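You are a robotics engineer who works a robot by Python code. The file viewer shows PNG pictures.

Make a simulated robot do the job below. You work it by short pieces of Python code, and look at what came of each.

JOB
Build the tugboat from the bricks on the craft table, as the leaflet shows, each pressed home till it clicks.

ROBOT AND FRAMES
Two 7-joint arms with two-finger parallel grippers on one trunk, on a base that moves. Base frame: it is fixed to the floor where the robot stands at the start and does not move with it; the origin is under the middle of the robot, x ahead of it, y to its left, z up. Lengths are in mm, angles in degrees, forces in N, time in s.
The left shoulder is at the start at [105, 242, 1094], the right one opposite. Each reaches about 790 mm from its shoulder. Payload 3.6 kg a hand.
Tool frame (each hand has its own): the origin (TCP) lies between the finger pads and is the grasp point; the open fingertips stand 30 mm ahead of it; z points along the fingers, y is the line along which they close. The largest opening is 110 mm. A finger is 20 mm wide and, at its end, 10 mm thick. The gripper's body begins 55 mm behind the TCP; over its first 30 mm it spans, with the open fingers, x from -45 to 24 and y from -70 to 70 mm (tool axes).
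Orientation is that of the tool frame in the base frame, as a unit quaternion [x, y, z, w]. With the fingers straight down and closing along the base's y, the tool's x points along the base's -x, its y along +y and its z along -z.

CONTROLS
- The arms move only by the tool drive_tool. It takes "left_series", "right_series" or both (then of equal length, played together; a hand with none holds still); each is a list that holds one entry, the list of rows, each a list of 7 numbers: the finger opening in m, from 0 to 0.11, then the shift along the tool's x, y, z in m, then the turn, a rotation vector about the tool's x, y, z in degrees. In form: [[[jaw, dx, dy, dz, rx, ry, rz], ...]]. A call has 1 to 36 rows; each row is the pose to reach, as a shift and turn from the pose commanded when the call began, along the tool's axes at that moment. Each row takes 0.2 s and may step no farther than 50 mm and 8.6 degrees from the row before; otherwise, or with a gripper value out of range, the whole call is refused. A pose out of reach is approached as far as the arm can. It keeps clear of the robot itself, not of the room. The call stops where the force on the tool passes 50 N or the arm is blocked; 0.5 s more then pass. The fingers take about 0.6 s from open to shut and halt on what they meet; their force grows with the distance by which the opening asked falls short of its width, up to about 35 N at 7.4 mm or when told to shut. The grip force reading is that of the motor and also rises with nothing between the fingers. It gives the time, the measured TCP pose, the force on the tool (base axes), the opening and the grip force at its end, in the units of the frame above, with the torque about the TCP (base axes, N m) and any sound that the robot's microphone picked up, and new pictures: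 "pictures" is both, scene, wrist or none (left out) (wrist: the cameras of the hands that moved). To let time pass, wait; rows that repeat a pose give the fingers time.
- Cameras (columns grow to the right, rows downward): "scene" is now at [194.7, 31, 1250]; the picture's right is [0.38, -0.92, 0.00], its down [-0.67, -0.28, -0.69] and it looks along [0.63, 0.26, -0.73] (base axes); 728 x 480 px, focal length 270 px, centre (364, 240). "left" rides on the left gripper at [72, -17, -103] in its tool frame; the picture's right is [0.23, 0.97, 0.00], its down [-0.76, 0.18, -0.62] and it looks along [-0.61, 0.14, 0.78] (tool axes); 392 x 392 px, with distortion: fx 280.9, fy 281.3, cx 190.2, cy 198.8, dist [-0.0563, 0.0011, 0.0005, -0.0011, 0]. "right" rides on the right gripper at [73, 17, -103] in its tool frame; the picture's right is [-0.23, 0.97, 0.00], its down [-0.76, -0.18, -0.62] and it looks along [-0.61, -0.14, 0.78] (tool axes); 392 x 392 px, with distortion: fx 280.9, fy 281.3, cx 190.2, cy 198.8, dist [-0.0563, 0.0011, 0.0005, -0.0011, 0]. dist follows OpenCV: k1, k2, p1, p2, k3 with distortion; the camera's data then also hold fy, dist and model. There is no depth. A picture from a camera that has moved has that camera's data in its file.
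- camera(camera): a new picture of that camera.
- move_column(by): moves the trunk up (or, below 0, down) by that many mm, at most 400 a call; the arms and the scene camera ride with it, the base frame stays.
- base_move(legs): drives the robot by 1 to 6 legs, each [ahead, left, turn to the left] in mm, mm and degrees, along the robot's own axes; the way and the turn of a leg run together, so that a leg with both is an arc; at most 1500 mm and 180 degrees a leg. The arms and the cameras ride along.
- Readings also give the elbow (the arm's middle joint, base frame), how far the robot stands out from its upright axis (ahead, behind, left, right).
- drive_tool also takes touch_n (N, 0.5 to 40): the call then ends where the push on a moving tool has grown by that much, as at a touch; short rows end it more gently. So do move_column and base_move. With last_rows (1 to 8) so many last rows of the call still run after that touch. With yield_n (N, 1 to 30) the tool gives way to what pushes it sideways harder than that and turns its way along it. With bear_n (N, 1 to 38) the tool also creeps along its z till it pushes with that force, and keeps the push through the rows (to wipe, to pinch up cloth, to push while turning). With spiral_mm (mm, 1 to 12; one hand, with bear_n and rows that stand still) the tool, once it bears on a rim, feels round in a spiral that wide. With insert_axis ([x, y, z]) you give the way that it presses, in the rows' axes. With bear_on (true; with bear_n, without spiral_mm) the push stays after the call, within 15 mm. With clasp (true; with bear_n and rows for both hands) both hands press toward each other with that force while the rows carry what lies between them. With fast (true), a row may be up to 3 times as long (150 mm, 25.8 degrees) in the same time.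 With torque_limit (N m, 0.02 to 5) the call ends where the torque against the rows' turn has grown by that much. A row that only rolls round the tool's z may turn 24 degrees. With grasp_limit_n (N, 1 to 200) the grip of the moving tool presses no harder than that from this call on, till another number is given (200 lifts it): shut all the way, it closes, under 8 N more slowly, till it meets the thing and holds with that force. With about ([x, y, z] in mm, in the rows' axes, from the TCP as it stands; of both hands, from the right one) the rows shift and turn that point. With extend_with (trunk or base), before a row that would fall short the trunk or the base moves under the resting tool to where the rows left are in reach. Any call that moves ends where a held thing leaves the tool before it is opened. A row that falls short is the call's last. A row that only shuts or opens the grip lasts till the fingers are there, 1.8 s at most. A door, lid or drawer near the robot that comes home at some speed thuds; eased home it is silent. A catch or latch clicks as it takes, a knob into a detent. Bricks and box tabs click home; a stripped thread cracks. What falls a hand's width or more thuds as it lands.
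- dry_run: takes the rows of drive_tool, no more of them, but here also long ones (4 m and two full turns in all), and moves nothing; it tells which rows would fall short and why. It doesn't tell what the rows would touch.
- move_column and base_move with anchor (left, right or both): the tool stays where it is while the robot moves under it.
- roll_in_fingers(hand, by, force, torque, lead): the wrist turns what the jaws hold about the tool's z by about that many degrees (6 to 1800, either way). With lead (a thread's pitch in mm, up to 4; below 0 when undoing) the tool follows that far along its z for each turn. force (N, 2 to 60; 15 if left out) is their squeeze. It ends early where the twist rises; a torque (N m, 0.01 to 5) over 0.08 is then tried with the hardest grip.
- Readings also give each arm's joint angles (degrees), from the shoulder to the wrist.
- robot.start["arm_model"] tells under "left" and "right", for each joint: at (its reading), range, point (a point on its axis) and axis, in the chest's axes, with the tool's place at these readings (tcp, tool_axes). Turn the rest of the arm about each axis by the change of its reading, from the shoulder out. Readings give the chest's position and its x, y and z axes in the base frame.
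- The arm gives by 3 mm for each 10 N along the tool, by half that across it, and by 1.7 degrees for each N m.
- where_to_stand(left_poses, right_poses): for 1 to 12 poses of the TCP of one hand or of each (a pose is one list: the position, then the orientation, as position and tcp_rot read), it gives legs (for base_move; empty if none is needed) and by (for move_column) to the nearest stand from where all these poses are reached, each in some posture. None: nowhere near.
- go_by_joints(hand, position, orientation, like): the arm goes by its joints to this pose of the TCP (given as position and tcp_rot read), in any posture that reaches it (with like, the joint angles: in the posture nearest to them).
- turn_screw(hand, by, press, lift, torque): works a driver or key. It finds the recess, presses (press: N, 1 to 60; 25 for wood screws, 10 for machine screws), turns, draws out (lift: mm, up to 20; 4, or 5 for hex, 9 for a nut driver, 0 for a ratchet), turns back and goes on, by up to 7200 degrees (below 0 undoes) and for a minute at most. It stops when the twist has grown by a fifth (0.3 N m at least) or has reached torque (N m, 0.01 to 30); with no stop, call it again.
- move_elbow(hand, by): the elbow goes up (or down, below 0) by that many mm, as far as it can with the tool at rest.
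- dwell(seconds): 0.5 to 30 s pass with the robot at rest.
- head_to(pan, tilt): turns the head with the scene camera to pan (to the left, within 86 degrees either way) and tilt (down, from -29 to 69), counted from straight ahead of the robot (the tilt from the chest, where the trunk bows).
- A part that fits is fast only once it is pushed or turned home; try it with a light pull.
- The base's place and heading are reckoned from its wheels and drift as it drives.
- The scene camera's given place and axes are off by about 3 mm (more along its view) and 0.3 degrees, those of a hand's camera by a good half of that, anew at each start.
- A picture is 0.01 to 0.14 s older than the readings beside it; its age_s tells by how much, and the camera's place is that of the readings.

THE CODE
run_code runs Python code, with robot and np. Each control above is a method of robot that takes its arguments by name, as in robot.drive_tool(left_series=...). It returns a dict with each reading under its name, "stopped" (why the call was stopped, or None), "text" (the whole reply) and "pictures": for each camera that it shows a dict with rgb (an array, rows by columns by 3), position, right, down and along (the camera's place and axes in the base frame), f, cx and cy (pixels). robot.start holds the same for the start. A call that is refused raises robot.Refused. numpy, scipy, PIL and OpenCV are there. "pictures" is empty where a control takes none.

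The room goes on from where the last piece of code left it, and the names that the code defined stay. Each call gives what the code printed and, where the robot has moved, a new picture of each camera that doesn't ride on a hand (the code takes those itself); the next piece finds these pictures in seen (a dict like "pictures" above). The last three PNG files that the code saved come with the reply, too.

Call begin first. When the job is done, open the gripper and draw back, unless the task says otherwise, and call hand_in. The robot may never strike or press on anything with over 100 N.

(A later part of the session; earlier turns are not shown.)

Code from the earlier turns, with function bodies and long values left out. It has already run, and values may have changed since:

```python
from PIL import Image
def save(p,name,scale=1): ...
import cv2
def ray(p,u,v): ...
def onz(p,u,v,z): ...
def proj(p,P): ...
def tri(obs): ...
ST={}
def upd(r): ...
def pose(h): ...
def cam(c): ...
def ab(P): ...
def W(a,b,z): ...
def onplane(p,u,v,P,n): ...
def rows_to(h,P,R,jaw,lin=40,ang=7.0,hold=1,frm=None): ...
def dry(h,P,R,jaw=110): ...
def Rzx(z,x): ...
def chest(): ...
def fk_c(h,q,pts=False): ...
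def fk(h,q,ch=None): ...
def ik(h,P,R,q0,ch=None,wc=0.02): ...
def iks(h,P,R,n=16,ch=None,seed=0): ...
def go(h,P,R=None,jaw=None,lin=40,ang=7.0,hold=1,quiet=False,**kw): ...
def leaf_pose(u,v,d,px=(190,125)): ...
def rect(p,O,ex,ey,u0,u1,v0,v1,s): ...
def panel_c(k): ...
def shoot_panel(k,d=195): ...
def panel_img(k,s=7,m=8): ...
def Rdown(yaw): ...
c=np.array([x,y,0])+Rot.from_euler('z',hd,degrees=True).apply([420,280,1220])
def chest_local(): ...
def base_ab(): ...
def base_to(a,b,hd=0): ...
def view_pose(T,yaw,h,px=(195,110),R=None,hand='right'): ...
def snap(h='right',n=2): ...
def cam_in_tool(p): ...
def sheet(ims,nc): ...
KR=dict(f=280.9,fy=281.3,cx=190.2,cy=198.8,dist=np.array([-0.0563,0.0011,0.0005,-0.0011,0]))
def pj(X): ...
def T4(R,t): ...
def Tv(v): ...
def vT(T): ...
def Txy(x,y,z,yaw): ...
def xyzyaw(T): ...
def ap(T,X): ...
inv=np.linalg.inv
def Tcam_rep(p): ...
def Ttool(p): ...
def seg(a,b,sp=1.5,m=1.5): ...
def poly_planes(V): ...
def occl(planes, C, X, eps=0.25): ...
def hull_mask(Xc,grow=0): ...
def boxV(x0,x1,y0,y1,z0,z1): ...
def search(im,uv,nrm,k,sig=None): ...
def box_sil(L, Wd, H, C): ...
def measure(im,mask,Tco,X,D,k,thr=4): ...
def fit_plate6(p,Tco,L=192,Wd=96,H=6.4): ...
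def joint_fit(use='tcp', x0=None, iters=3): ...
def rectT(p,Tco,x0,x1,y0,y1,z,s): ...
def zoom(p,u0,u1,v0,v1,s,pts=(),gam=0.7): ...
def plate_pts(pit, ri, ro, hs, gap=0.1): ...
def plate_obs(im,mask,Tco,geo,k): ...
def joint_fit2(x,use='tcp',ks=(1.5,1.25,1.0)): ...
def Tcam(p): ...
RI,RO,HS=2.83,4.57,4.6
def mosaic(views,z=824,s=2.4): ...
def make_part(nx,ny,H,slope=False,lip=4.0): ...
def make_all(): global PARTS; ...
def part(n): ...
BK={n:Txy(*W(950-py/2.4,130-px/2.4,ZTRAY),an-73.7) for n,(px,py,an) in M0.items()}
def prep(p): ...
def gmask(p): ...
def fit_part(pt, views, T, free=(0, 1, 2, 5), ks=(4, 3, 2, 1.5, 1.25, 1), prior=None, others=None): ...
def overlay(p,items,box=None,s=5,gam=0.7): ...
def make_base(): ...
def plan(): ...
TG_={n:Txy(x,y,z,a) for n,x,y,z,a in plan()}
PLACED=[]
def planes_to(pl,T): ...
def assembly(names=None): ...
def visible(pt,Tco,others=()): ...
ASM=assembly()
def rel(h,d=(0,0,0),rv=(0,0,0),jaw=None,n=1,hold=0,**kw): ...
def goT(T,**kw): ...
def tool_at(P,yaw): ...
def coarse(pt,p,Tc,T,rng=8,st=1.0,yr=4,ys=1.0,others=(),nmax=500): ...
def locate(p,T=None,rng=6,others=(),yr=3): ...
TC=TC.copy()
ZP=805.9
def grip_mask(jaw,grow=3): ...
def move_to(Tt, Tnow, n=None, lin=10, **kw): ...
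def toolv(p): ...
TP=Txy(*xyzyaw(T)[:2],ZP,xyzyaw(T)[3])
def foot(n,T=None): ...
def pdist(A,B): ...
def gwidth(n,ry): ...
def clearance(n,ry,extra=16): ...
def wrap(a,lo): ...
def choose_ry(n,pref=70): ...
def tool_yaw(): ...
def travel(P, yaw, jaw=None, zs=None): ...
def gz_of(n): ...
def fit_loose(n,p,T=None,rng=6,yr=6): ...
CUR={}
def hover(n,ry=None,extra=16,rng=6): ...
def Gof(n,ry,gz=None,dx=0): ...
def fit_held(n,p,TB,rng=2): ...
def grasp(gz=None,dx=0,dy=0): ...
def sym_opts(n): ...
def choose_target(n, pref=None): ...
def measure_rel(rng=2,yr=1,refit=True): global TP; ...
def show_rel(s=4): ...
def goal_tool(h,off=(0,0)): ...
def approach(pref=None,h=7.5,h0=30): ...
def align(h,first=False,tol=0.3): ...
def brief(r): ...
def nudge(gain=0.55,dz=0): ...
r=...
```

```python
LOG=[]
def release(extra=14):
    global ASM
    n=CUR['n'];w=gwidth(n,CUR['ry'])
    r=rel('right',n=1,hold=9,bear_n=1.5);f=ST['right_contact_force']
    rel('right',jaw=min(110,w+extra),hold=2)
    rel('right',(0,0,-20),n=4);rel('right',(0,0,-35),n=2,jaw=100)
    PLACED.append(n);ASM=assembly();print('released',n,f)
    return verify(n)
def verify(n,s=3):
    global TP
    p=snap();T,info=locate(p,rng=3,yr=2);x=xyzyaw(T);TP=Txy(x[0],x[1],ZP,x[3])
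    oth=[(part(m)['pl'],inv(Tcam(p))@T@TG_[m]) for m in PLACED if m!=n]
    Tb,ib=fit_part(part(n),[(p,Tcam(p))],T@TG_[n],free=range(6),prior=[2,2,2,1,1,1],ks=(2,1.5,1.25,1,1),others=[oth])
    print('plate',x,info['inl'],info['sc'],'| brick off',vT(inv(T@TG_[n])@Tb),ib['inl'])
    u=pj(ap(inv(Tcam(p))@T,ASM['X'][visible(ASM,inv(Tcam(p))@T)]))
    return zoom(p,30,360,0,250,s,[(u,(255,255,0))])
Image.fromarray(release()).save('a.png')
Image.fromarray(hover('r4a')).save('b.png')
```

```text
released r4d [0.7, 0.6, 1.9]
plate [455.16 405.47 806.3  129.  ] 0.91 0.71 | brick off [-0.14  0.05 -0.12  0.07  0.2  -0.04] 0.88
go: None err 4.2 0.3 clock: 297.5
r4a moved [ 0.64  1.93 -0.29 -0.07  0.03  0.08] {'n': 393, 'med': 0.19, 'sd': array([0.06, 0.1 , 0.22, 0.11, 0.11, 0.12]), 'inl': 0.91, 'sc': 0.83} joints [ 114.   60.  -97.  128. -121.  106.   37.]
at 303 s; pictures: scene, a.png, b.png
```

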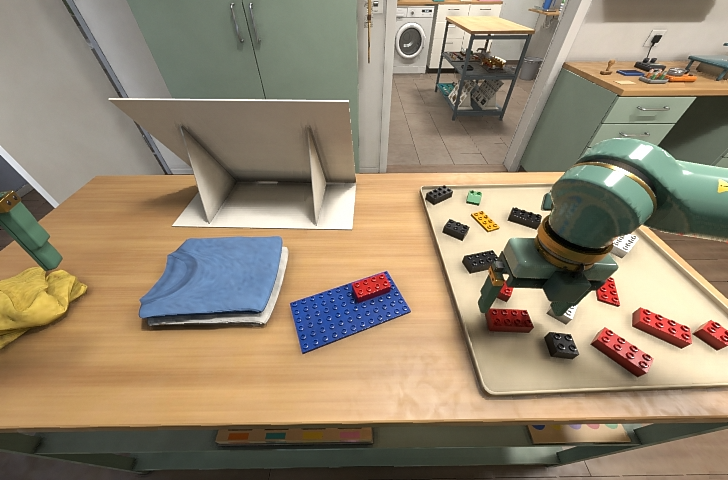

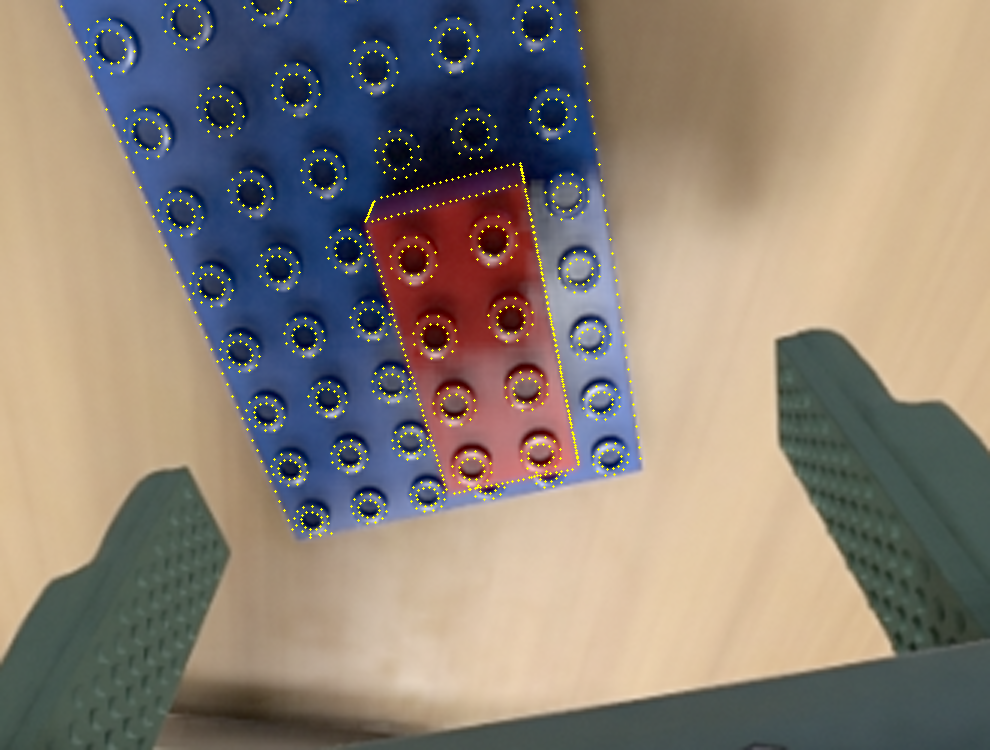

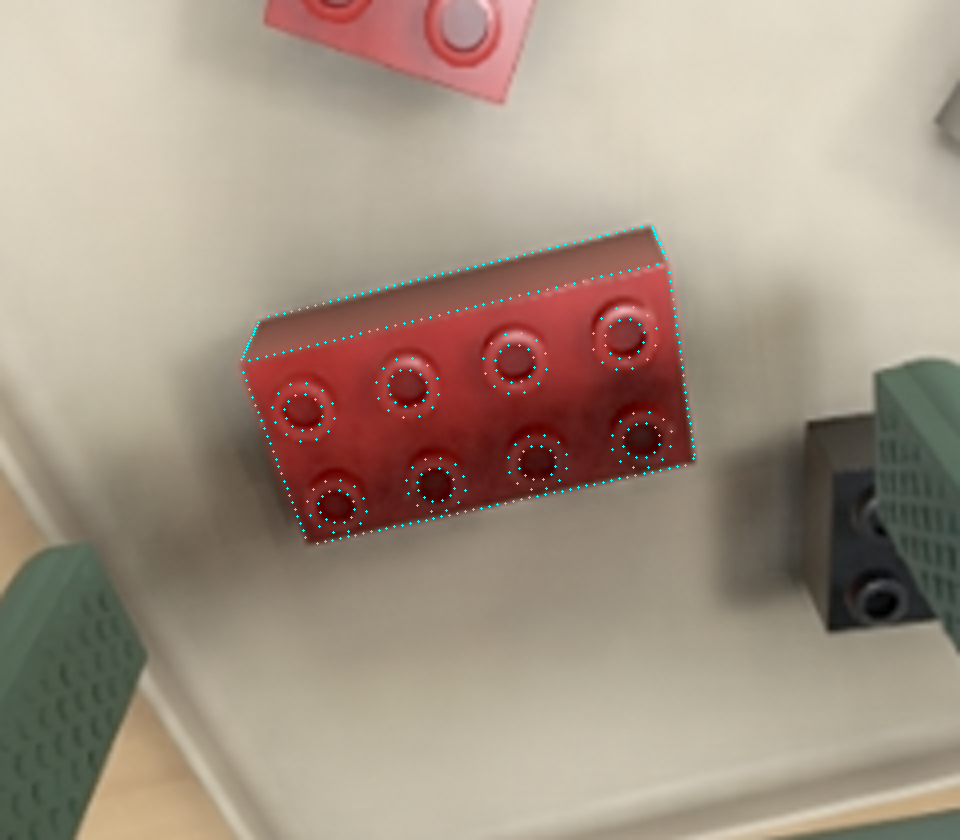

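```python
OFF={n:(0,0) for n in TG_}
for n in('r4b','r4c','r2a','k4d','k3','w4b','b4','rp','gs'): OFF[n]=(1.8,0)
OFF['r4a']=OFF['k4a']=(0,1.8);OFF['k4c']=(-1.8,0)
def tall(n):
    V=part(n)['V'].copy();V[V[:,2]>part(n)['H']-.01,2]+=HS;return poly_planes(V)
def measure_rel(rng=2,yr=1,refit=True):
    global TP
    n=CUR['n'];p=snap();Tc=Tcam(p);TB=CUR.get('TBnow',CUR['TB'])
    T,info=locate(p,rng=rng,yr=yr,others=[(tall(n),inv(TC)@TB)])
    oth=[(tall(m),inv(Tc)@T@TG_[m]) for m in PLACED if TG_[m][2,3]+part(m)['H']>CUR['Tt'][2,3]+1]
    TB,ib=fit_part(part(n),[(p,TC)],CUR['TB'],free=range(6),prior=[1,1,0.4,.5,.5,.5],ks=(2,1.5,1.25,1,1),others=[oth])
    x=xyzyaw(T);TP=Txy(x[0],x[1],ZP,x[3])
    Tb=inv(T)@toolv(p)@TB
    err=vT(Tb@inv(CUR['Tt']));err[:3]=Tb[:3,3]-CUR['Tt'][:3,3]
    CUR.update(p=p,Tpl=T,TBnow=TB,err=err,ib=ib,ip=info)
    return err
def rep(tag):
    print(tag,CUR['err'],'plate',CUR['ip']['n'],CUR['ip']['inl'],CUR['ip']['sc'],'brick',CUR['ib']['n'],CUR['ib']['inl'],vT(inv(CUR['TB'])@CUR['TBnow'])[:5],'F',ST['right_contact_force'])
def correct(h,off=(0,0),touch=None):
    v=vT(inv(toolv(CUR['p']))@goal_tool(h,off))
    v[:3]-=np.clip(v[:3]*0.42,-0.4,0.4);v[3:]*=0.6
    n=int(max(1,np.ceil(np.linalg.norm(v[:3])/2.5),np.ceil(np.linalg.norm(v[3:])/3)))
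    r=rel('right',v[:3],v[3:],n=n,hold=1,**({'touch_n':touch} if touch else {}))
    measure_rel();rep('h%.1f'%h)
    if r['stopped']: print(brief(r));raise RuntimeError('touch')
def settle(h,off=(0,0),tol=0.35,nmax=4):
    for it in range(nmax):
        e=CUR['err']
        if np.abs(e[:2]-off).max()<tol and abs(e[5])<0.35 and np.abs(e[3:5]).max()<0.7 and abs(e[2]-h)<1.5: return
        correct(h,off,touch=4 if abs(e[2]-h)>3 else None)
def approach(pref=None,h=7.5,h0=33):
    n=CUR['n'];Tt,ty=choose_target(n,pref);CUR['Tt']=Tt;CUR['TBnow']=CUR['TB'];off=np.array(OFF[n])
    X=TP@Txy(off[0],off[1],h0+3,0)@Tt@inv(CUR['TB'])
    travel(X[:3,3],xyzyaw(X)[3])
    measure_rel(rng=7,yr=3);rep('over')
    if CUR['ip']['inl']<0.65 or CUR['ip']['sc']<0.3 or CUR['ib']['inl']<0.6: raise RuntimeError('bad fit')
    if np.abs(off).max()>0:
        settle(h0-4,off,tol=0.8,nmax=2);correct(h+1,off,touch=4)
    else: correct(h+1,off,touch=4)
    settle(h)
a=grasp();approach()
Image.fromarray(a).save('a.png');Image.fromarray(show_rel(3)).save('b.png')
```

```text
near [ 0.23  0.38 23.36 -0.1   0.18  0.09] {'n': 383, 'med': 0.21, 'sd': array([0.05, 0.1 , 0.18, 0.11, 0.11, 0.12]), 'inl': 0.87, 'sc': 0.79}
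grip 62.7 29.1 [-0.1, 0.6, 0.3] [501.4, 143.6, 843.3]
held [-0.09 -0.5  -0.7  -0.75  0.37 -0.43] {'n': 314, 'med': 0.16, 'sd': array([0.11, 0.13, 0.18, 0.23, 0.29, 0.18]), 'inl': 0.94, 'sc': 0.78} 62.7
over [ 1.54  3.5  35.93 -0.11 -0.72 -0.11] plate 1279 0.87 0.69 brick 325 0.79 [-0.08  0.01 -0.11  0.56  0.14] F [0.5, -0.3, -0.1]
h29.0 [ 0.36  2.27 30.02  0.09 -0.23 -0.1 ] plate 1230 0.86 0.71 brick 326 0.79 [-0.05  0.05 -0.05  0.56  0.14] F [-0.2, -0.2, -0.2]
h8.5 [-0.05  2.16 10.25  0.47  0.09  0.08] plate 1069 0.87 0.73 brick 257 0.89 [ 0.2   0.3   0.42  0.11 -0.18] F [-0.6, 0.2, 0.4]
h7.5 [-0.22  1.06  7.48  0.13  0.27  0.11] plate 1049 0.87 0.7 brick 258 0.91 [ 0.16  0.23  0.33  0.07 -0.16] F [-0.3, 0.2, 0.1]
h7.5 [ 0.36 -0.12  6.78  0.12  0.23 -0.11] plate 1000 0.87 0.75 brick 256 0.9 [ 0.15  0.21  0.3   0.09 -0.15] F [0.8, -0.3, 0.1]
h7.5 [ 0.48 -0.19  7.73  0.11  0.25 -0.13] plate 1012 0.87 0.72 brick 254 0.89 [ 0.18  0.23  0.35  0.07 -0.17] F [-0.8, 0.1, 0.2]
h7.5 [-0.1   0.14  7.48 -0.06 -0.25 -0.15] plate 1008 0.88 0.69 brick 249 0.9 [ 0.16  0.24  0.34  0.08 -0.15] F [0.0, 0.1, -0.3]
at 325 s; pictures: scene, a.png, b.png
```

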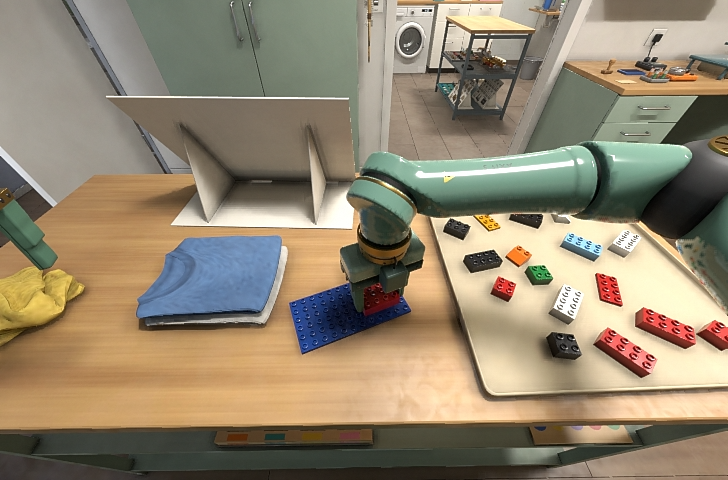

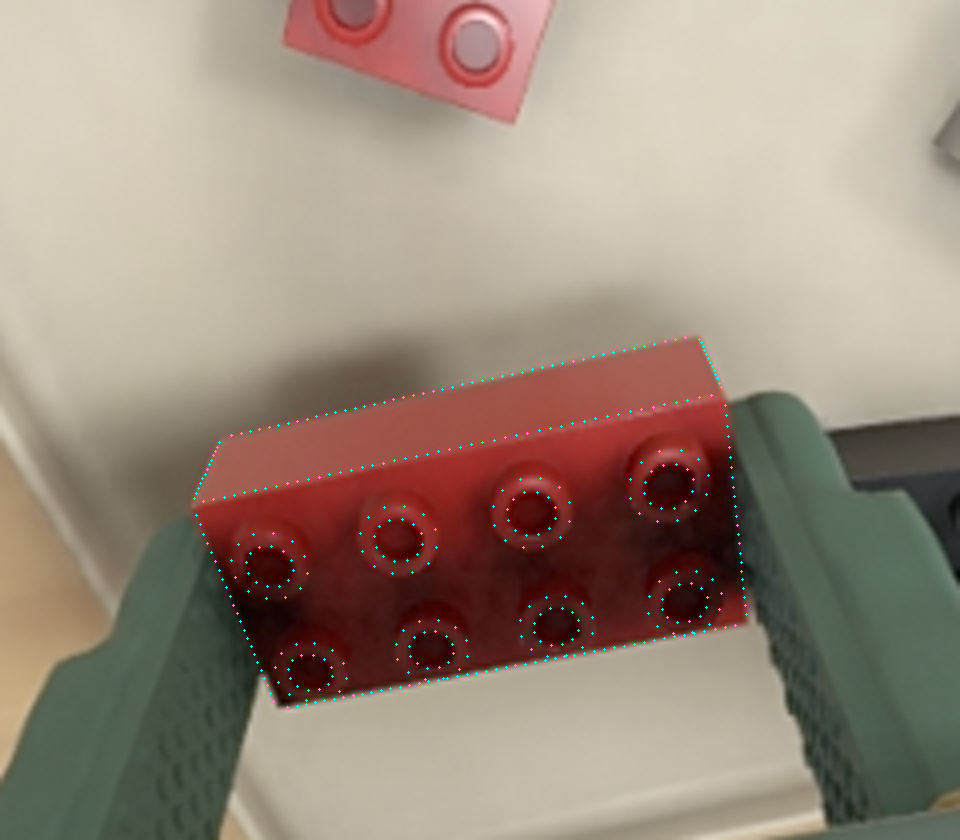

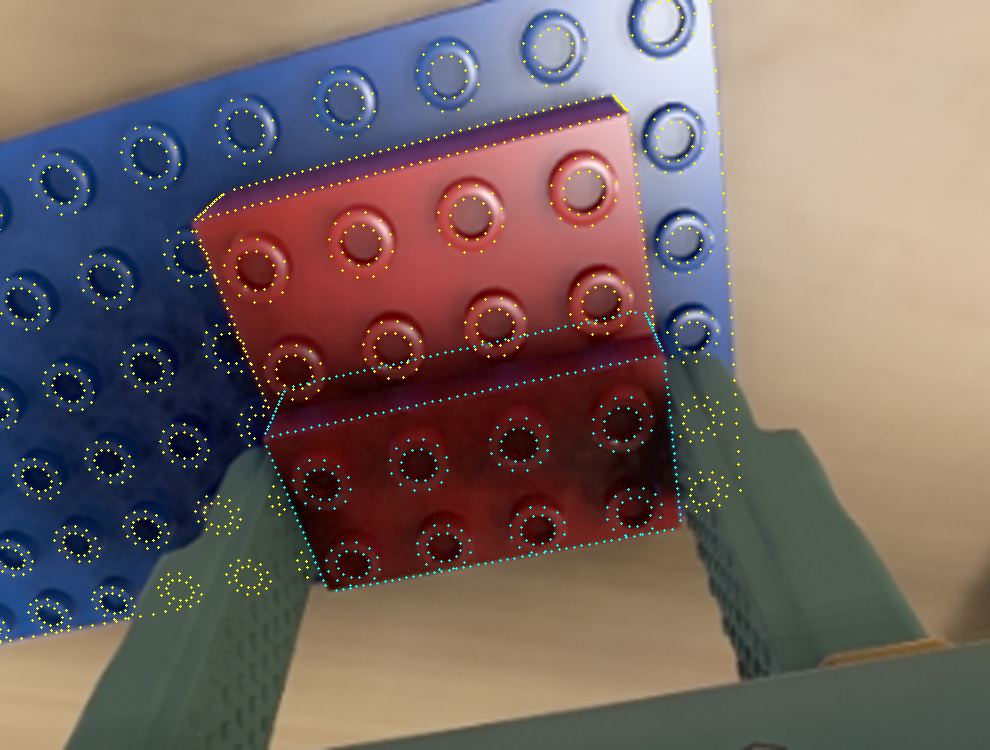

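```python
def press(forces=(20,26,32),first=8):
    n=CUR['n'];heard=[]
    def H(r):
        if r.get('heard'): heard.append(r['heard']);print('HEARD',r['heard'])
    r=rel('right',(0,0,8),n=16,touch_n=3);H(r);measure_rel();rep('touch')
    if np.abs(CUR['err'][:2]).max()>0.6 and not heard:
        H(nudge());measure_rel();rep('nudged')
    r=rel('right',n=1,hold=9,bear_n=first);H(r);measure_rel();rep('%dN'%first)
    if CUR['err'][2]>3.7 or np.abs(CUR['err'][:2]).max()>1.2:
        rel('right',n=1,hold=6,bear_n=1.5);raise RuntimeError('not entered')
    for F in forces:
        if heard and CUR['err'][2]<0.9: break
        r=rel('right',n=1,hold=11,bear_n=F);H(r);measure_rel();rep('%dN'%F)
        if r['stopped']: print(r['stopped'])
    ok=bool(heard) and 'click' in str(heard) and CUR['err'][2]<0.9
    LOG.append((n,heard,CUR['err'].round(2).tolist()))
    if not ok:
        rel('right',n=1,hold=9,bear_n=1.5);raise RuntimeError('no click')
press()
Image.fromarray(release()).save('a.png')
Image.fromarray(hover('r4b')).save('b.png')
```

```text
touch [ 0.09  0.31  3.22  0.1  -0.33 -0.19] plate 983 0.87 0.73 brick 208 0.89 [ 0.12  0.11  0.26  0.01 -0.08] F [-0.6, -1.2, 2.0]
8N [ 0.06  0.43  2.99  0.39 -0.31 -0.12] plate 978 0.87 0.75 brick 205 0.91 [ 0.16 -0.03  0.31 -0.34 -0.09] F [-1.0, -1.9, 7.6]
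20N [ 0.05  0.43 -0.03  0.3  -0.36 -0.11] plate 963 0.86 0.69 brick 204 0.89 [ 0.16 -0.04  0.32 -0.4  -0.09] F [-0.7, -3.3, 19.2]
HEARD click
26N [ 0.08  0.47 -0.21  0.49 -0.48 -0.12] plate 966 0.85 0.76 brick 209 0.89 [ 0.17 -0.1   0.34 -0.52 -0.1 ] F [-1.1, -4.6, 25.9]
released r4a [0.0, -0.5, 0.8]
plate [457.28 404.99 805.96 129.37] 0.83 0.73 | brick off [ 0.18 -0.05  0.83  0.54 -0.73 -0.14] 0.93
go: None err 4.9 0.7 clock: 347.9
r4b moved [-0.21  1.08  0.19  0.04 -0.    0.19] {'n': 402, 'med': 0.22, 'sd': array([0.06, 0.11, 0.24, 0.11, 0.11, 0.13]), 'inl': 0.88, 'sc': 0.75} joints [ 134.   90. -115.  130. -125.  113. -126.]
at 350 s; pictures: scene, a.png, b.png
```

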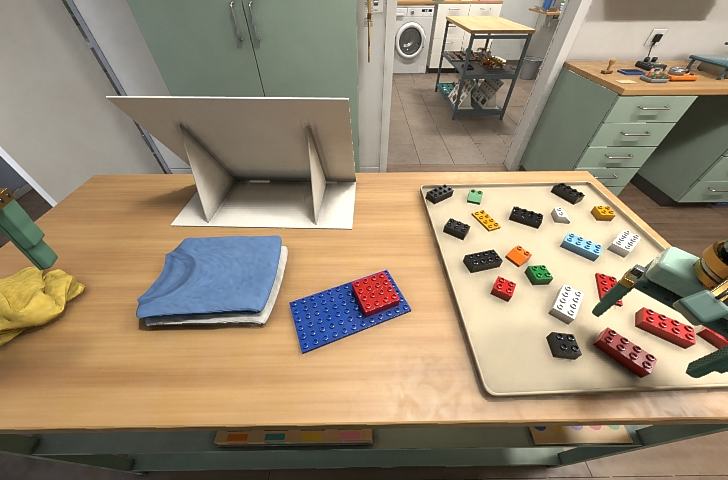

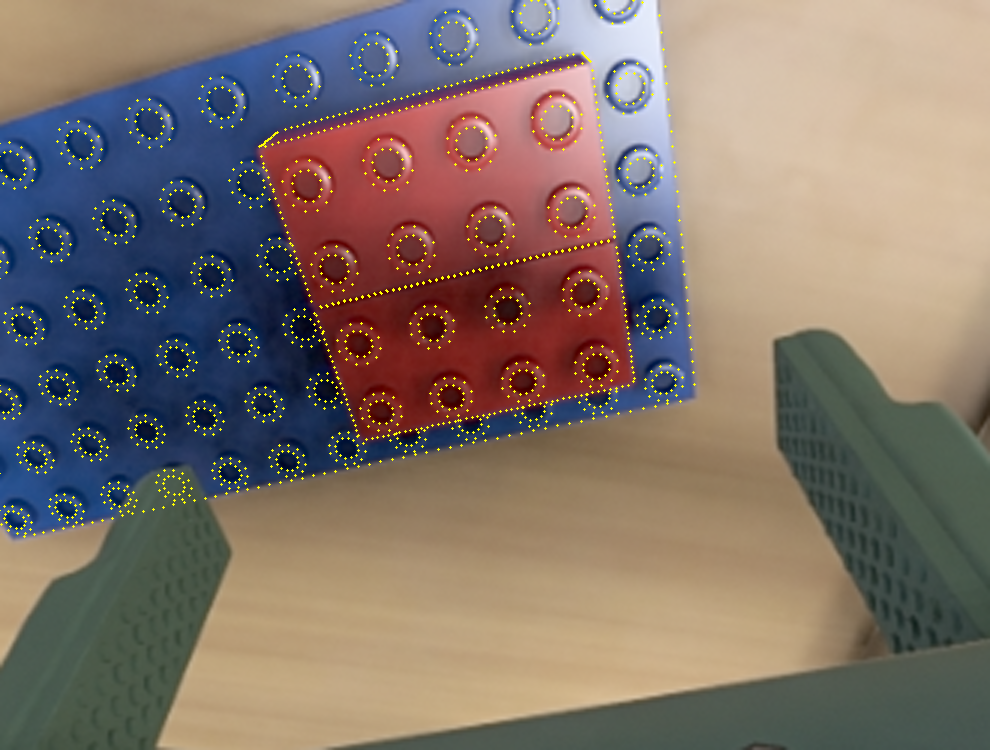

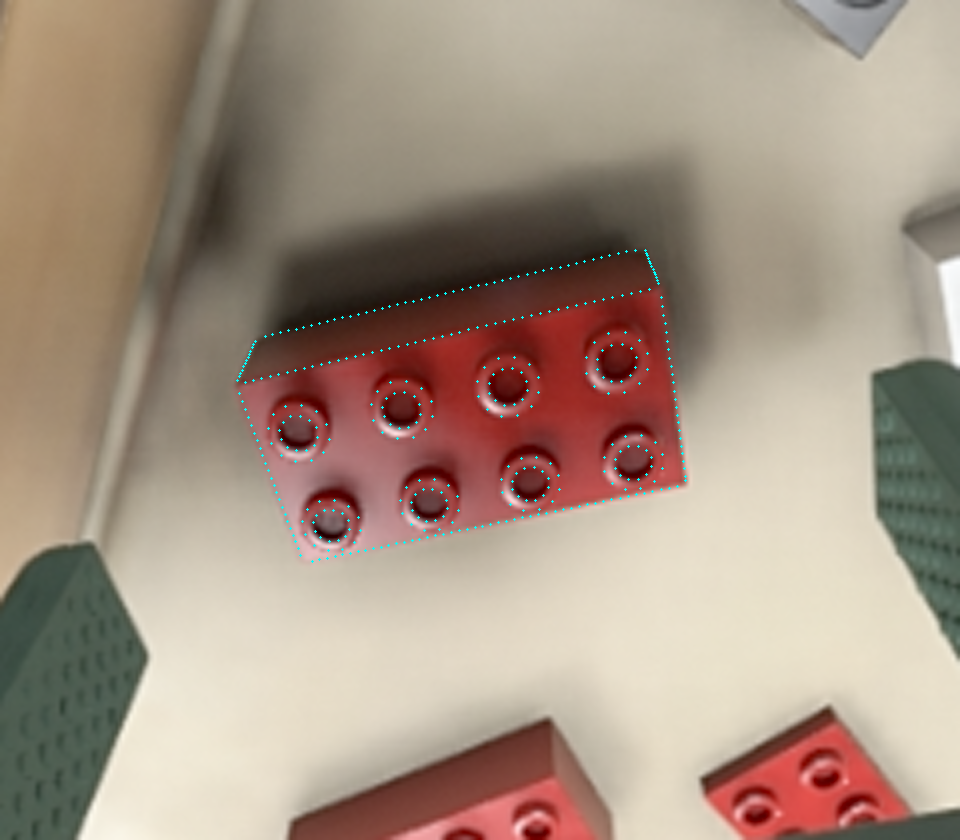

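```python
HEARD=[]
def upd(r):
    for k,v in r.items():
        if k not in('pictures','text','heard'): ST[k]=v
    if r.get('heard'): HEARD.append((r.get('clock'),CUR.get('n'),r['heard']));print('   >> heard',r['heard'],'at',r.get('clock'))
    return r
def pix_z(p,u,v,z):
    K=np.array([[KR['f'],0,KR['cx']],[0,KR['fy'],KR['cy']],[0,0,1]]);x,y=cv2.undistortPoints(np.array([[[u,v]]],float),K,KR['dist'])[0,0]
    T=Tcam(p);d=T[:3,:3]@[x,y,1];return T[:3,3]+d*(z-T[2,3])/d[2]
p=CUR['p']
for z in(806,812,818): print([ab(pix_z(p,70+u/4,20+v/4,z)).round(1) for u,v in[(235,0),(90,540)]])
def fingers_ab(n,ry,extra):
    w=gwidth(n,ry)+extra;Tt=BK[n]@Txy(0,0,0,ry)
    return [np.array([ab(x)[:2] for x in ap(Tt,np.array([[-10,s*w/2,0],[10,s*w/2,0],[10,s*(w/2+11),0],[-10,s*(w/2+11),0]]))]).round(1).tolist() for s in(-1,1)]
print(fingers_ab('r4b',90,10))
```

```text
[array([ 418.9, -118.5,  806. ]), array([ 423.3, -210.9,  806. ])]
[array([ 419.7, -117.5,  812. ]), array([ 423.9, -206.7,  812. ])]
[array([ 420.4, -116.4,  818. ]), array([ 424.5, -202.6,  818. ])]
[[[437.4, -170.9], [450.2, -186.3], [441.7, -193.3], [429.0, -177.9]], [[494.3, -123.8], [507.0, -139.2], [515.5, -132.2], [502.7, -116.8]]]
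at 350 s; pictures: none, as the robot has not moved
```

```python
def press(forces=(22,28,33),first=8):
    n=CUR['n'];k0=len(HEARD)
    clicked=lambda:any('click' in str(h[2]) for h in HEARD[k0:])
    r=rel('right',(0,0,8),n=16,touch_n=3);measure_rel();rep('touch')
    if np.abs(CUR['err'][:2]).max()>0.6 and CUR['err'][2]>3.5:
        nudge();measure_rel();rep('nudged')
    r=rel('right',n=1,hold=9,bear_n=first);measure_rel();rep('%dN'%first)
    if CUR['err'][2]>3.8 or np.abs(CUR['err'][:2]).max()>1.2:
        rel('right',n=1,hold=6,bear_n=1.5);raise RuntimeError('not entered')
    for F in forces:
        if clicked() and CUR['err'][2]<0.9 and F!=forces[0]: break
        r=rel('right',n=1,hold=13,bear_n=F);measure_rel();rep('%dN'%F)
        if r['stopped']: print(r['stopped'])
    LOG.append((n,clicked(),CUR['err'].round(2).tolist()))
    if not(clicked() and CUR['err'][2]<0.9):
        rel('right',n=1,hold=9,bear_n=1.5);raise RuntimeError('no click')
def pair(a,b):
    h=max(a.shape[0],b.shape[0]);f=lambda i:np.pad(i,((0,h-i.shape[0]),(0,0),(0,0)))
    return Image.fromarray(np.hstack([f(a),f(b)]))
CUR['extra']=10
a=grasp();approach();press();b=release()
c=hover('r4c',extra=10)
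pair(b,c).save('a.png')
```

```text
near [ 0.53 -0.91 22.82  0.33 -0.42 -0.03] {'n': 394, 'med': 0.24, 'sd': array([0.06, 0.1 , 0.19, 0.11, 0.11, 0.12]), 'inl': 0.85, 'sc': 0.73}
grip 62.5 31.8 [-0.8, 1.0, 0.9] [496.0, -16.4, 840.1]
held [ 0.04 -0.54  1.34  0.61 -0.21  0.01] {'n': 312, 'med': 0.21, 'sd': array([0.11, 0.12, 0.17, 0.22, 0.29, 0.18]), 'inl': 0.85, 'sc': 0.83} 62.5
over [ 1.94  1.9  35.66  0.18  0.33 -0.02] plate 975 0.88 0.7 brick 316 0.88 [-0.03 -0.03  0.15 -0.38 -0.04] F [-0.7, 0.0, 0.3]
h29.0 [ 3.12  0.09 28.22  0.11  0.42  0.02] plate 946 0.88 0.72 brick 318 0.85 [-0.08 -0.1   0.32 -0.32  0.03] F [0.1, 0.5, 0.2]
h29.0 [ 2.15 -0.04 28.62  0.03 -0.14 -0.03] plate 966 0.86 0.68 brick 320 0.86 [-0.04 -0.08  0.27 -0.37 -0.06] F [0.3, 0.3, -0.5]
h8.5 [ 1.97  0.34  9.19  0.02  0.3  -0.05] plate 820 0.85 0.73 brick 319 0.81 [-0.12 -0.25  0.71  0.04 -0.01] F [0.8, 0.5, -0.5]
h7.5 [-0.2   1.17  7.92  0.13  0.18 -0.1 ] plate 799 0.85 0.69 brick 323 0.8 [-0.08 -0.24  0.64 -0.04 -0.09] F [0.3, 0.3, -0.7]
h7.5 [ 0.18  0.01  8.23  0.03  0.32 -0.08] plate 817 0.86 0.66 brick 321 0.82 [-0.09 -0.23  0.65  0.01 -0.05] F [0.2, 1.1, -1.0]
touch [ 0.35 -0.08  3.81  0.02  0.19 -0.09] plate 807 0.85 0.68 brick 281 0.8 [-0.09 -0.22  0.57 -0.05 -0.02] F [-0.1, 0.5, 0.6]
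8N [ 0.37 -0.08  3.76  0.27  0.03 -0.08] plate 794 0.87 0.7 brick 276 0.82 [-0.08 -0.22  0.59 -0.03 -0.03] F [0.6, -0.4, 7.9]
22N [ 0.37 -0.1   3.61  0.25  0.33 -0.1 ] plate 796 0.86 0.68 brick 277 0.79 [-0.08 -0.2   0.56  0.01 -0.03] F [-0.1, -2.5, 22.9]
28N [ 0.39 -0.12  3.39  0.14  0.55 -0.07] plate 799 0.87 0.7 brick 281 0.86 [-0.09 -0.07  0.59  0.33 -0.  ] F [0.3, -2.5, 26.3]
33N [ 0.43 -0.11  3.35  0.21  0.43 -0.08] plate 807 0.86 0.73 brick 282 0.84 [-0.03 -0.04  0.66  0.39 -0.16] F [0.9, -3.6, 33.4]
Traceback (most recent call last):
  File "code47", line 22, in <module>
    a=grasp();approach();press();b=release()
                         ~~~~~^^
  File "code47", line 17, in press
    rel('right',n=1,hold=9,bear_n=1.5);raise RuntimeError('no click')
                                       ^^^^^^^^^^^^^^^^^^^^^^^^^^^^^^
RuntimeError: no click
at 390 s; pictures: scene
```

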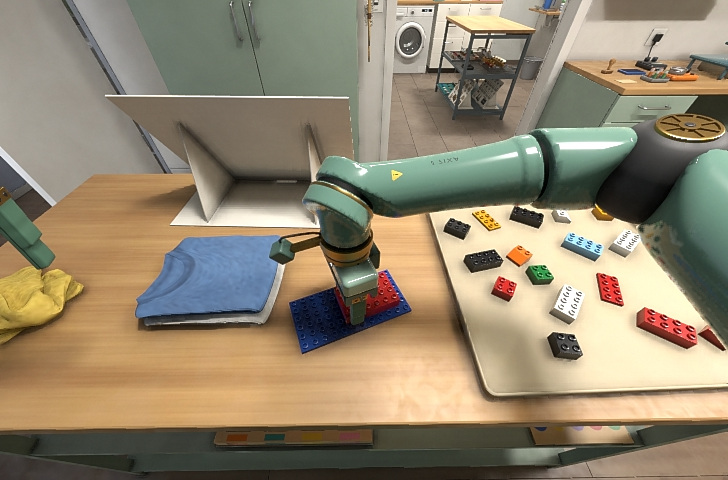

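```python
BIAS=-0.4
def aim():
    tx=(inv(CUR['Tpl'])@toolv(CUR['p']))[:2,0];return BIAS*tx/np.linalg.norm(tx)
def nudge(gain=0.6,dz=0):
    v=vT(inv(toolv(CUR['p']))@goal_tool(CUR['err'][2],aim()))*gain
    return rel('right',v[:3]+[0,0,dz],v[3:],n=1,hold=1)
measure_rel();rep('now')
rel('right',(0,0,-1.2),n=1,hold=1);measure_rel();rep('up')
for i in range(3):
    if np.abs(CUR['err'][:2]-aim()).max()<0.25: break
    nudge();measure_rel();rep('nudged')
r=rel('right',n=1,hold=11,bear_n=6);measure_rel();rep('6N')
Image.fromarray(show_rel(3)).save('a.png')
```

```text
now [ 0.22 -0.37  3.46  0.17  0.23 -0.03] plate 802 0.84 0.69 brick 275 0.89 [-0.04 -0.07  0.69  0.34 -0.17] F [-0.5, -0.9, 0.2]
up [ 0.21 -0.91  4.02  0.1   0.2  -0.01] plate 795 0.86 0.73 brick 281 0.83 [-0.04 -0.06  0.67  0.35 -0.15] F [-0.2, 0.8, 0.1]
nudged [-0.03  0.28  4.05  0.19  0.18 -0.06] plate 786 0.86 0.66 brick 278 0.84 [-0.04 -0.06  0.67  0.32 -0.18] F [0.7, 0.6, -1.0]
nudged [ 0.34  0.64  3.43  0.2   0.21 -0.03] plate 791 0.85 0.69 brick 279 0.85 [-0.05 -0.07  0.66  0.33 -0.16] F [-0.2, -0.4, -0.2]
nudged [-0.29 -0.52  3.69  0.04 -0.33  0.01] plate 795 0.85 0.6 brick 279 0.86 [-0.04 -0.07  0.69  0.32 -0.18] F [0.3, -0.5, 0.4]
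6N [-0.5   0.17  2.48  0.08 -0.27 -0.17] plate 790 0.85 0.73 brick 279 0.87 [-0.02 -0.04  0.65  0.33 -0.21] F [0.0, -1.6, 5.3]
at 397 s; pictures: scene, a.png
```

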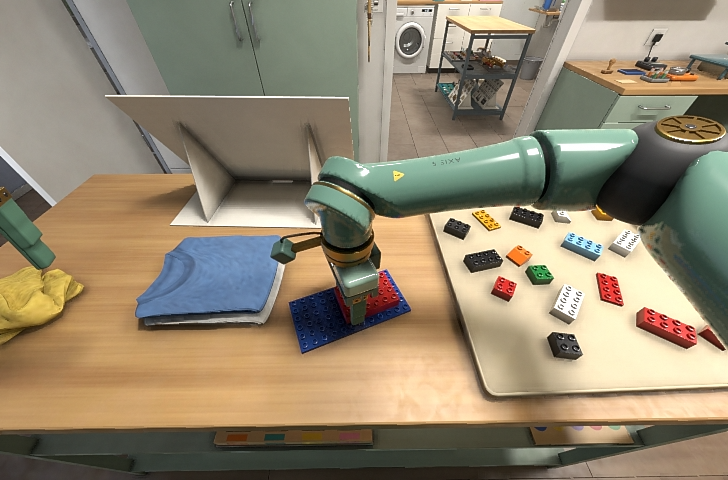

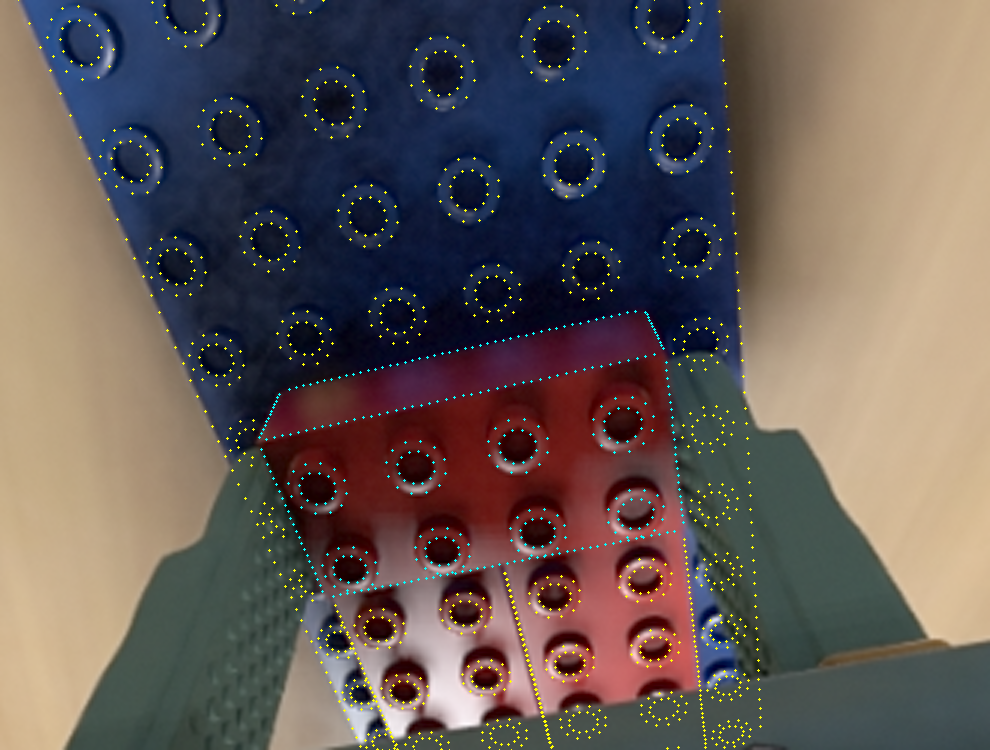

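```python
def rep(tag):
    print(' ',tag,CUR['err'],'pl',CUR['ip']['n'],CUR['ip']['inl'],CUR['ip']['sc'],'br',CUR['ib']['inl'],vT(inv(CUR['TB'])@CUR['TBnow'])[:5].round(1),'F',ST['right_contact_force'])
def seat(zin=3.15):
    r=rel('right',(0,0,8),n=16,touch_n=2);measure_rel();rep('touch')
    for it in range(6):
        if CUR['err'][2]>zin and np.abs(CUR['err'][:2]-aim()).max()>0.3:
            nudge(dz=-0.3);measure_rel();rep('nudged')
            if np.abs(CUR['err'][:2]-aim()).max()>0.45 and CUR['err'][2]>zin: nudge();measure_rel();rep('nudged')
        r=rel('right',n=1,hold=9,bear_n=5);measure_rel();rep('5N')
        if CUR['err'][2]<zin and np.abs(CUR['err'][:2]-aim()).max()<0.8: return
        rel('right',(0,0,-2),n=1,hold=1);measure_rel();rep('eased')
    raise RuntimeError('not entered')
def press(forces=(22,28,33)):
    n=CUR['n'];k0=CUR['k0']
    clicked=lambda:any('click' in str(h[2]) for h in HEARD[k0:])
    for F in forces:
        if clicked() and CUR['err'][2]<0.9 and F!=forces[0]: break
        r=rel('right',n=1,hold=13,bear_n=F);measure_rel();rep('%dN'%F)
        if r['stopped']: print(r['stopped'])
    LOG.append((n,clicked(),CUR['err'].round(2).tolist()))
    if not(clicked() and CUR['err'][2]<0.9):
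        rel('right',n=1,hold=9,bear_n=1.5);raise RuntimeError('no click')
def approach(pref=None,h=7.0,h0=33):
    n=CUR['n'];Tt,ty=choose_target(n,pref);CUR['Tt']=Tt;CUR['TBnow']=CUR['TB'];off=np.array(OFF[n]);CUR['k0']=len(HEARD)
    X=TP@Txy(off[0],off[1],h0+3,0)@Tt@inv(CUR['TB'])
    travel(X[:3,3],xyzyaw(X)[3])
    measure_rel(rng=7,yr=3);rep('over')
    if CUR['ip']['inl']<0.65 or CUR['ip']['sc']<0.3 or CUR['ib']['inl']<0.6: raise RuntimeError('bad fit')
    if np.abs(off).max()>0:
        settle(h0-4,off,tol=1.0,nmax=2);correct(h+1,off,touch=4)
    else: correct(h+1,aim(),touch=4)
    settle(h,aim(),tol=0.4)
CUR['k0']=len(HEARD)
press();b=release()
c=hover('r4c',extra=10)
pair(b,c).save('a.png')
```

```text
>> heard click at 400.4
  22N [-0.5   0.19 -0.77  0.22 -0.22 -0.24] pl 780 0.84 0.67 br 0.85 [-0.  -0.1  0.6  0.3 -0.2] F [-0.5, -2.1, 21.7]
released r4b [-0.2, 1.1, 1.2]
plate [458.09 404.95 805.78 129.56] 0.83 0.69 | brick off [ 0.26  0.46 -0.66  0.18 -0.34 -0.26] 0.91
r4c moved [ 0.59 -0.82 -0.01 -0.09  0.01  0.12] {'n': 375, 'med': 0.22, 'sd': array([0.06, 0.12, 0.23, 0.11, 0.11, 0.13]), 'inl': 0.85, 'sc': 0.82} joints [ 121.   91. -101.  111. -127.  113.   19.]
at 414 s; pictures: scene, a.png
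```

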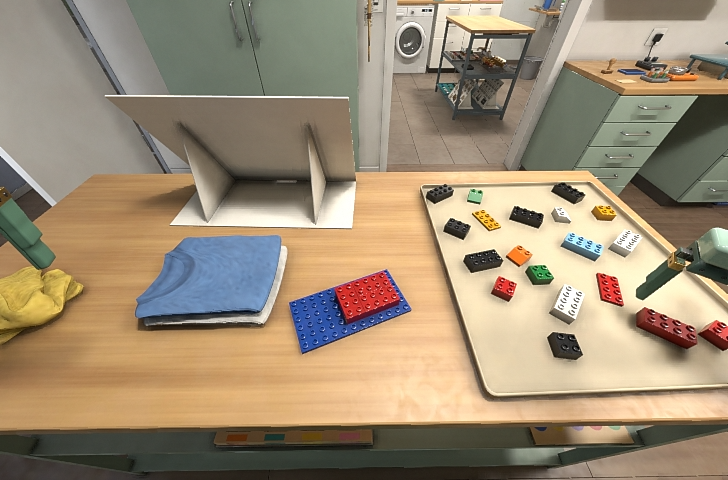

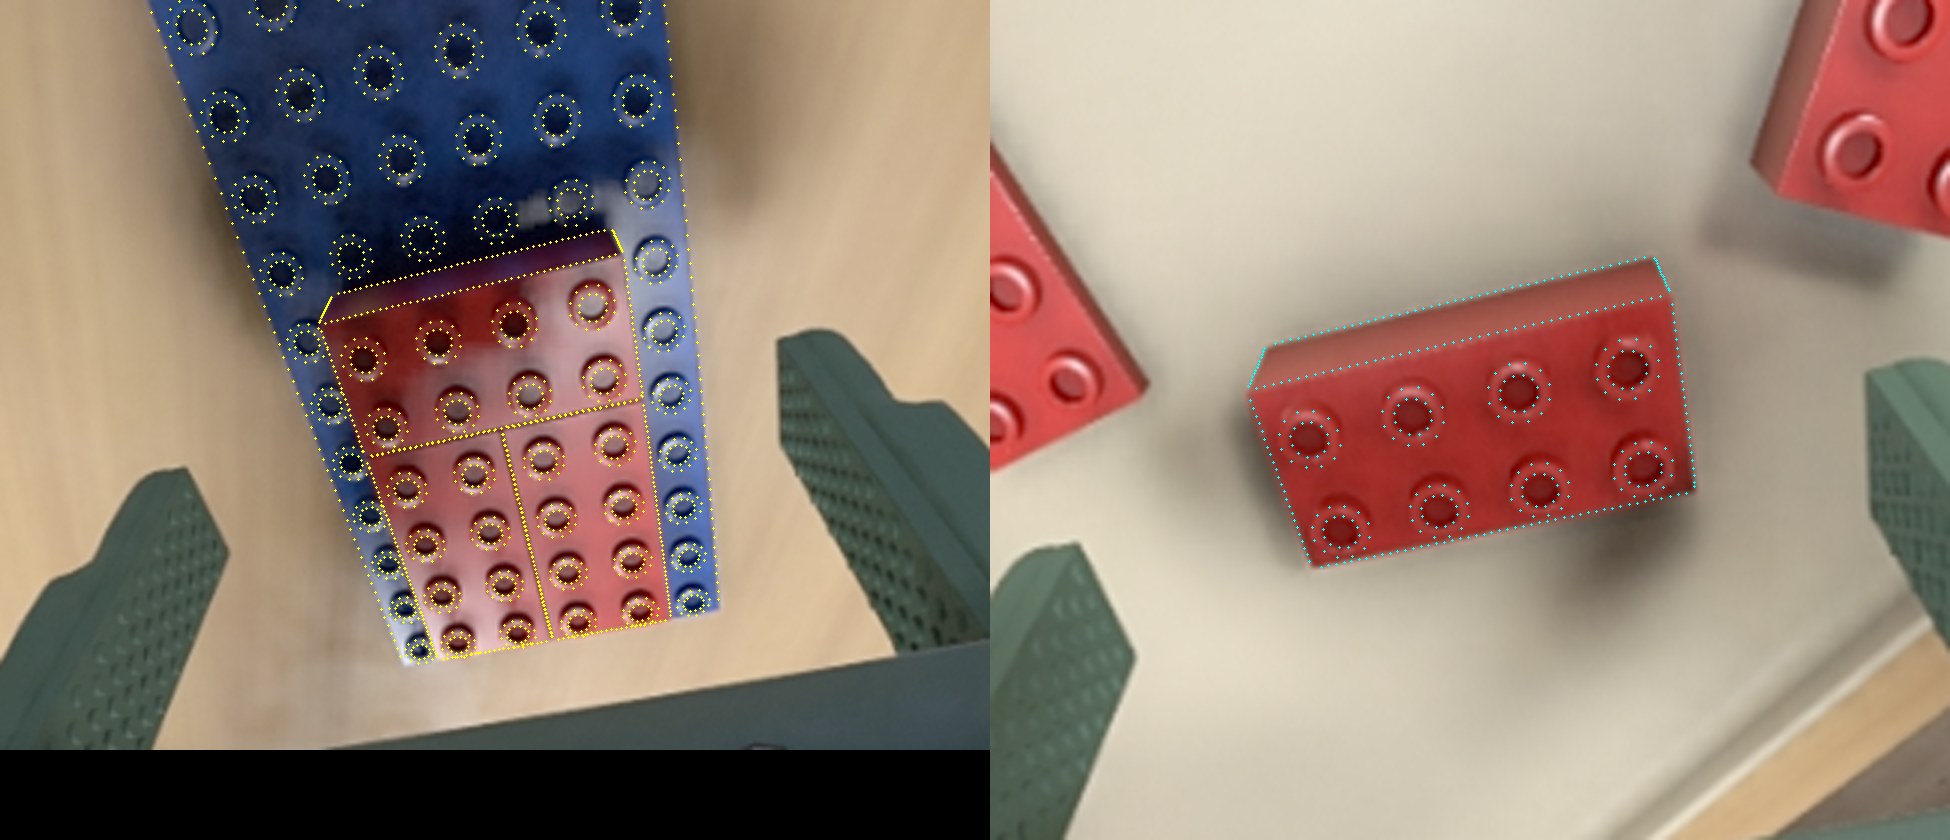

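```python
def seat(F1=22):
    r=rel('right',(0,0,8),n=16,touch_n=2);measure_rel();rep('touch')
    for it in range(5):
        for k in range(3):
            if np.abs(CUR['err'][:2]-aim()).max()>0.33 and CUR['err'][2]>3.0:
                nudge(dz=-0.2);measure_rel();rep('nudged')
        r=rel('right',n=1,hold=9,bear_n=4);measure_rel();rep('4N')
        if CUR['err'][2]<5.2 and np.abs(CUR['err'][:2]-aim()).max()<0.65:
            r=rel('right',n=1,hold=13,bear_n=F1);measure_rel();rep('%dN'%F1)
            if CUR['err'][2]<2.6: return
            rel('right',n=1,hold=7,bear_n=2)
        rel('right',(0,0,-1.6),n=1,hold=1);measure_rel();rep('eased')
    raise RuntimeError('not entered')
def press(forces=(26,32)):
    n=CUR['n'];k0=CUR['k0']
    clicked=lambda:any('click' in str(h[2]) for h in HEARD[k0:])
    for F in forces:
        if clicked() and CUR['err'][2]<0.9: break
        r=rel('right',n=1,hold=13,bear_n=F);measure_rel();rep('%dN'%F)
        if r['stopped']: print(r['stopped'])
    LOG.append((n,clicked(),CUR['err'].round(2).tolist()))
    if not(clicked() and CUR['err'][2]<0.9):
        rel('right',n=1,hold=9,bear_n=1.5);raise RuntimeError('no click')
a=grasp();approach();seat();press();b=release()
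c=hover('r2a')
pair(b,c).save('a.png')
```

```text
near [-0.35 -0.34 24.83  0.1   0.39  0.29] {'n': 367, 'med': 0.24, 'sd': array([0.05, 0.11, 0.19, 0.11, 0.11, 0.13]), 'inl': 0.81, 'sc': 0.81}
grip 62.9 31.8 [0.1, 0.6, 1.0] [557.3, -91.1, 841.3]
held [ 0.03 -0.53  0.43 -0.98  0.09 -0.27] {'n': 286, 'med': 0.15, 'sd': array([0.11, 0.13, 0.18, 0.24, 0.28, 0.18]), 'inl': 0.93, 'sc': 0.84} 62.9
  over [ 1.36  1.47 37.58 -0.05  0.17 -0.2 ] pl 959 0.88 0.67 br 0.83 [-0.   0.   0.2  0.6  0.1] F [0.2, 0.1, -0.4]
  h29.0 [ 1.5  -0.14 29.02 -0.04  0.15 -0.22] pl 1021 0.87 0.72 br 0.82 [-0.   0.1  0.3  0.6  0.1] F [-0.4, 0.1, -0.3]
  h8.0 [ 2.2   0.11  8.91 -0.13  0.47 -0.14] pl 819 0.9 0.62 br 0.83 [ 0.1  0.3  0.7  0.3 -0. ] F [0.1, 0.7, 0.1]
  h7.0 [-0.67  0.23  7.66  0.42  0.18  0.3 ] pl 834 0.9 0.69 br 0.82 [0.1 0.3 0.6 0.4 0. ] F [0.0, -0.2, 0.6]
  touch [-0.08 -0.65  3.83  0.37  0.19  0.2 ] pl 813 0.89 0.66 br 0.81 [ 0.1  0.3  0.5  0.4 -0. ] F [-0.2, -0.9, 0.5]
  nudged [-0.56  0.1   4.28  0.24 -0.31 -0.3 ] pl 797 0.88 0.64 br 0.81 [0.1 0.3 0.6 0.4 0. ] F [0.5, -0.8, -0.1]
  4N [-0.61  0.15  2.89  0.28 -0.23 -0.19] pl 810 0.87 0.68 br 0.81 [ 0.1  0.3  0.5  0.4 -0. ] F [0.0, -1.1, 4.3]
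   >> heard click at 446.3
  22N [-0.66  0.16 -0.46  0.27  0.08 -0.21] pl 793 0.9 0.68 br 0.84 [0.  0.2 0.5 0.3 0. ] F [0.6, -1.8, 20.5]
released r4c [0.8, -0.1, 2.0]
plate [457.73 404.77 805.7  129.61] 0.82 0.7 | brick off [ 0.23  0.48 -0.58 -0.26 -0.28 -0.24] 0.88
go: None err 3.1 0.2 clock: 453.0
r2a moved [-1.99 -1.41 -0.48 -0.05  0.04 -0.06] {'n': 261, 'med': 0.18, 'sd': array([0.06, 0.16, 0.36, 0.12, 0.11, 0.2 ]), 'inl': 0.93, 'sc': 0.85} joints [ 126.   96. -106.  101. -130.  116.  -62.]
at 458 s; pictures: scene, a.png
```

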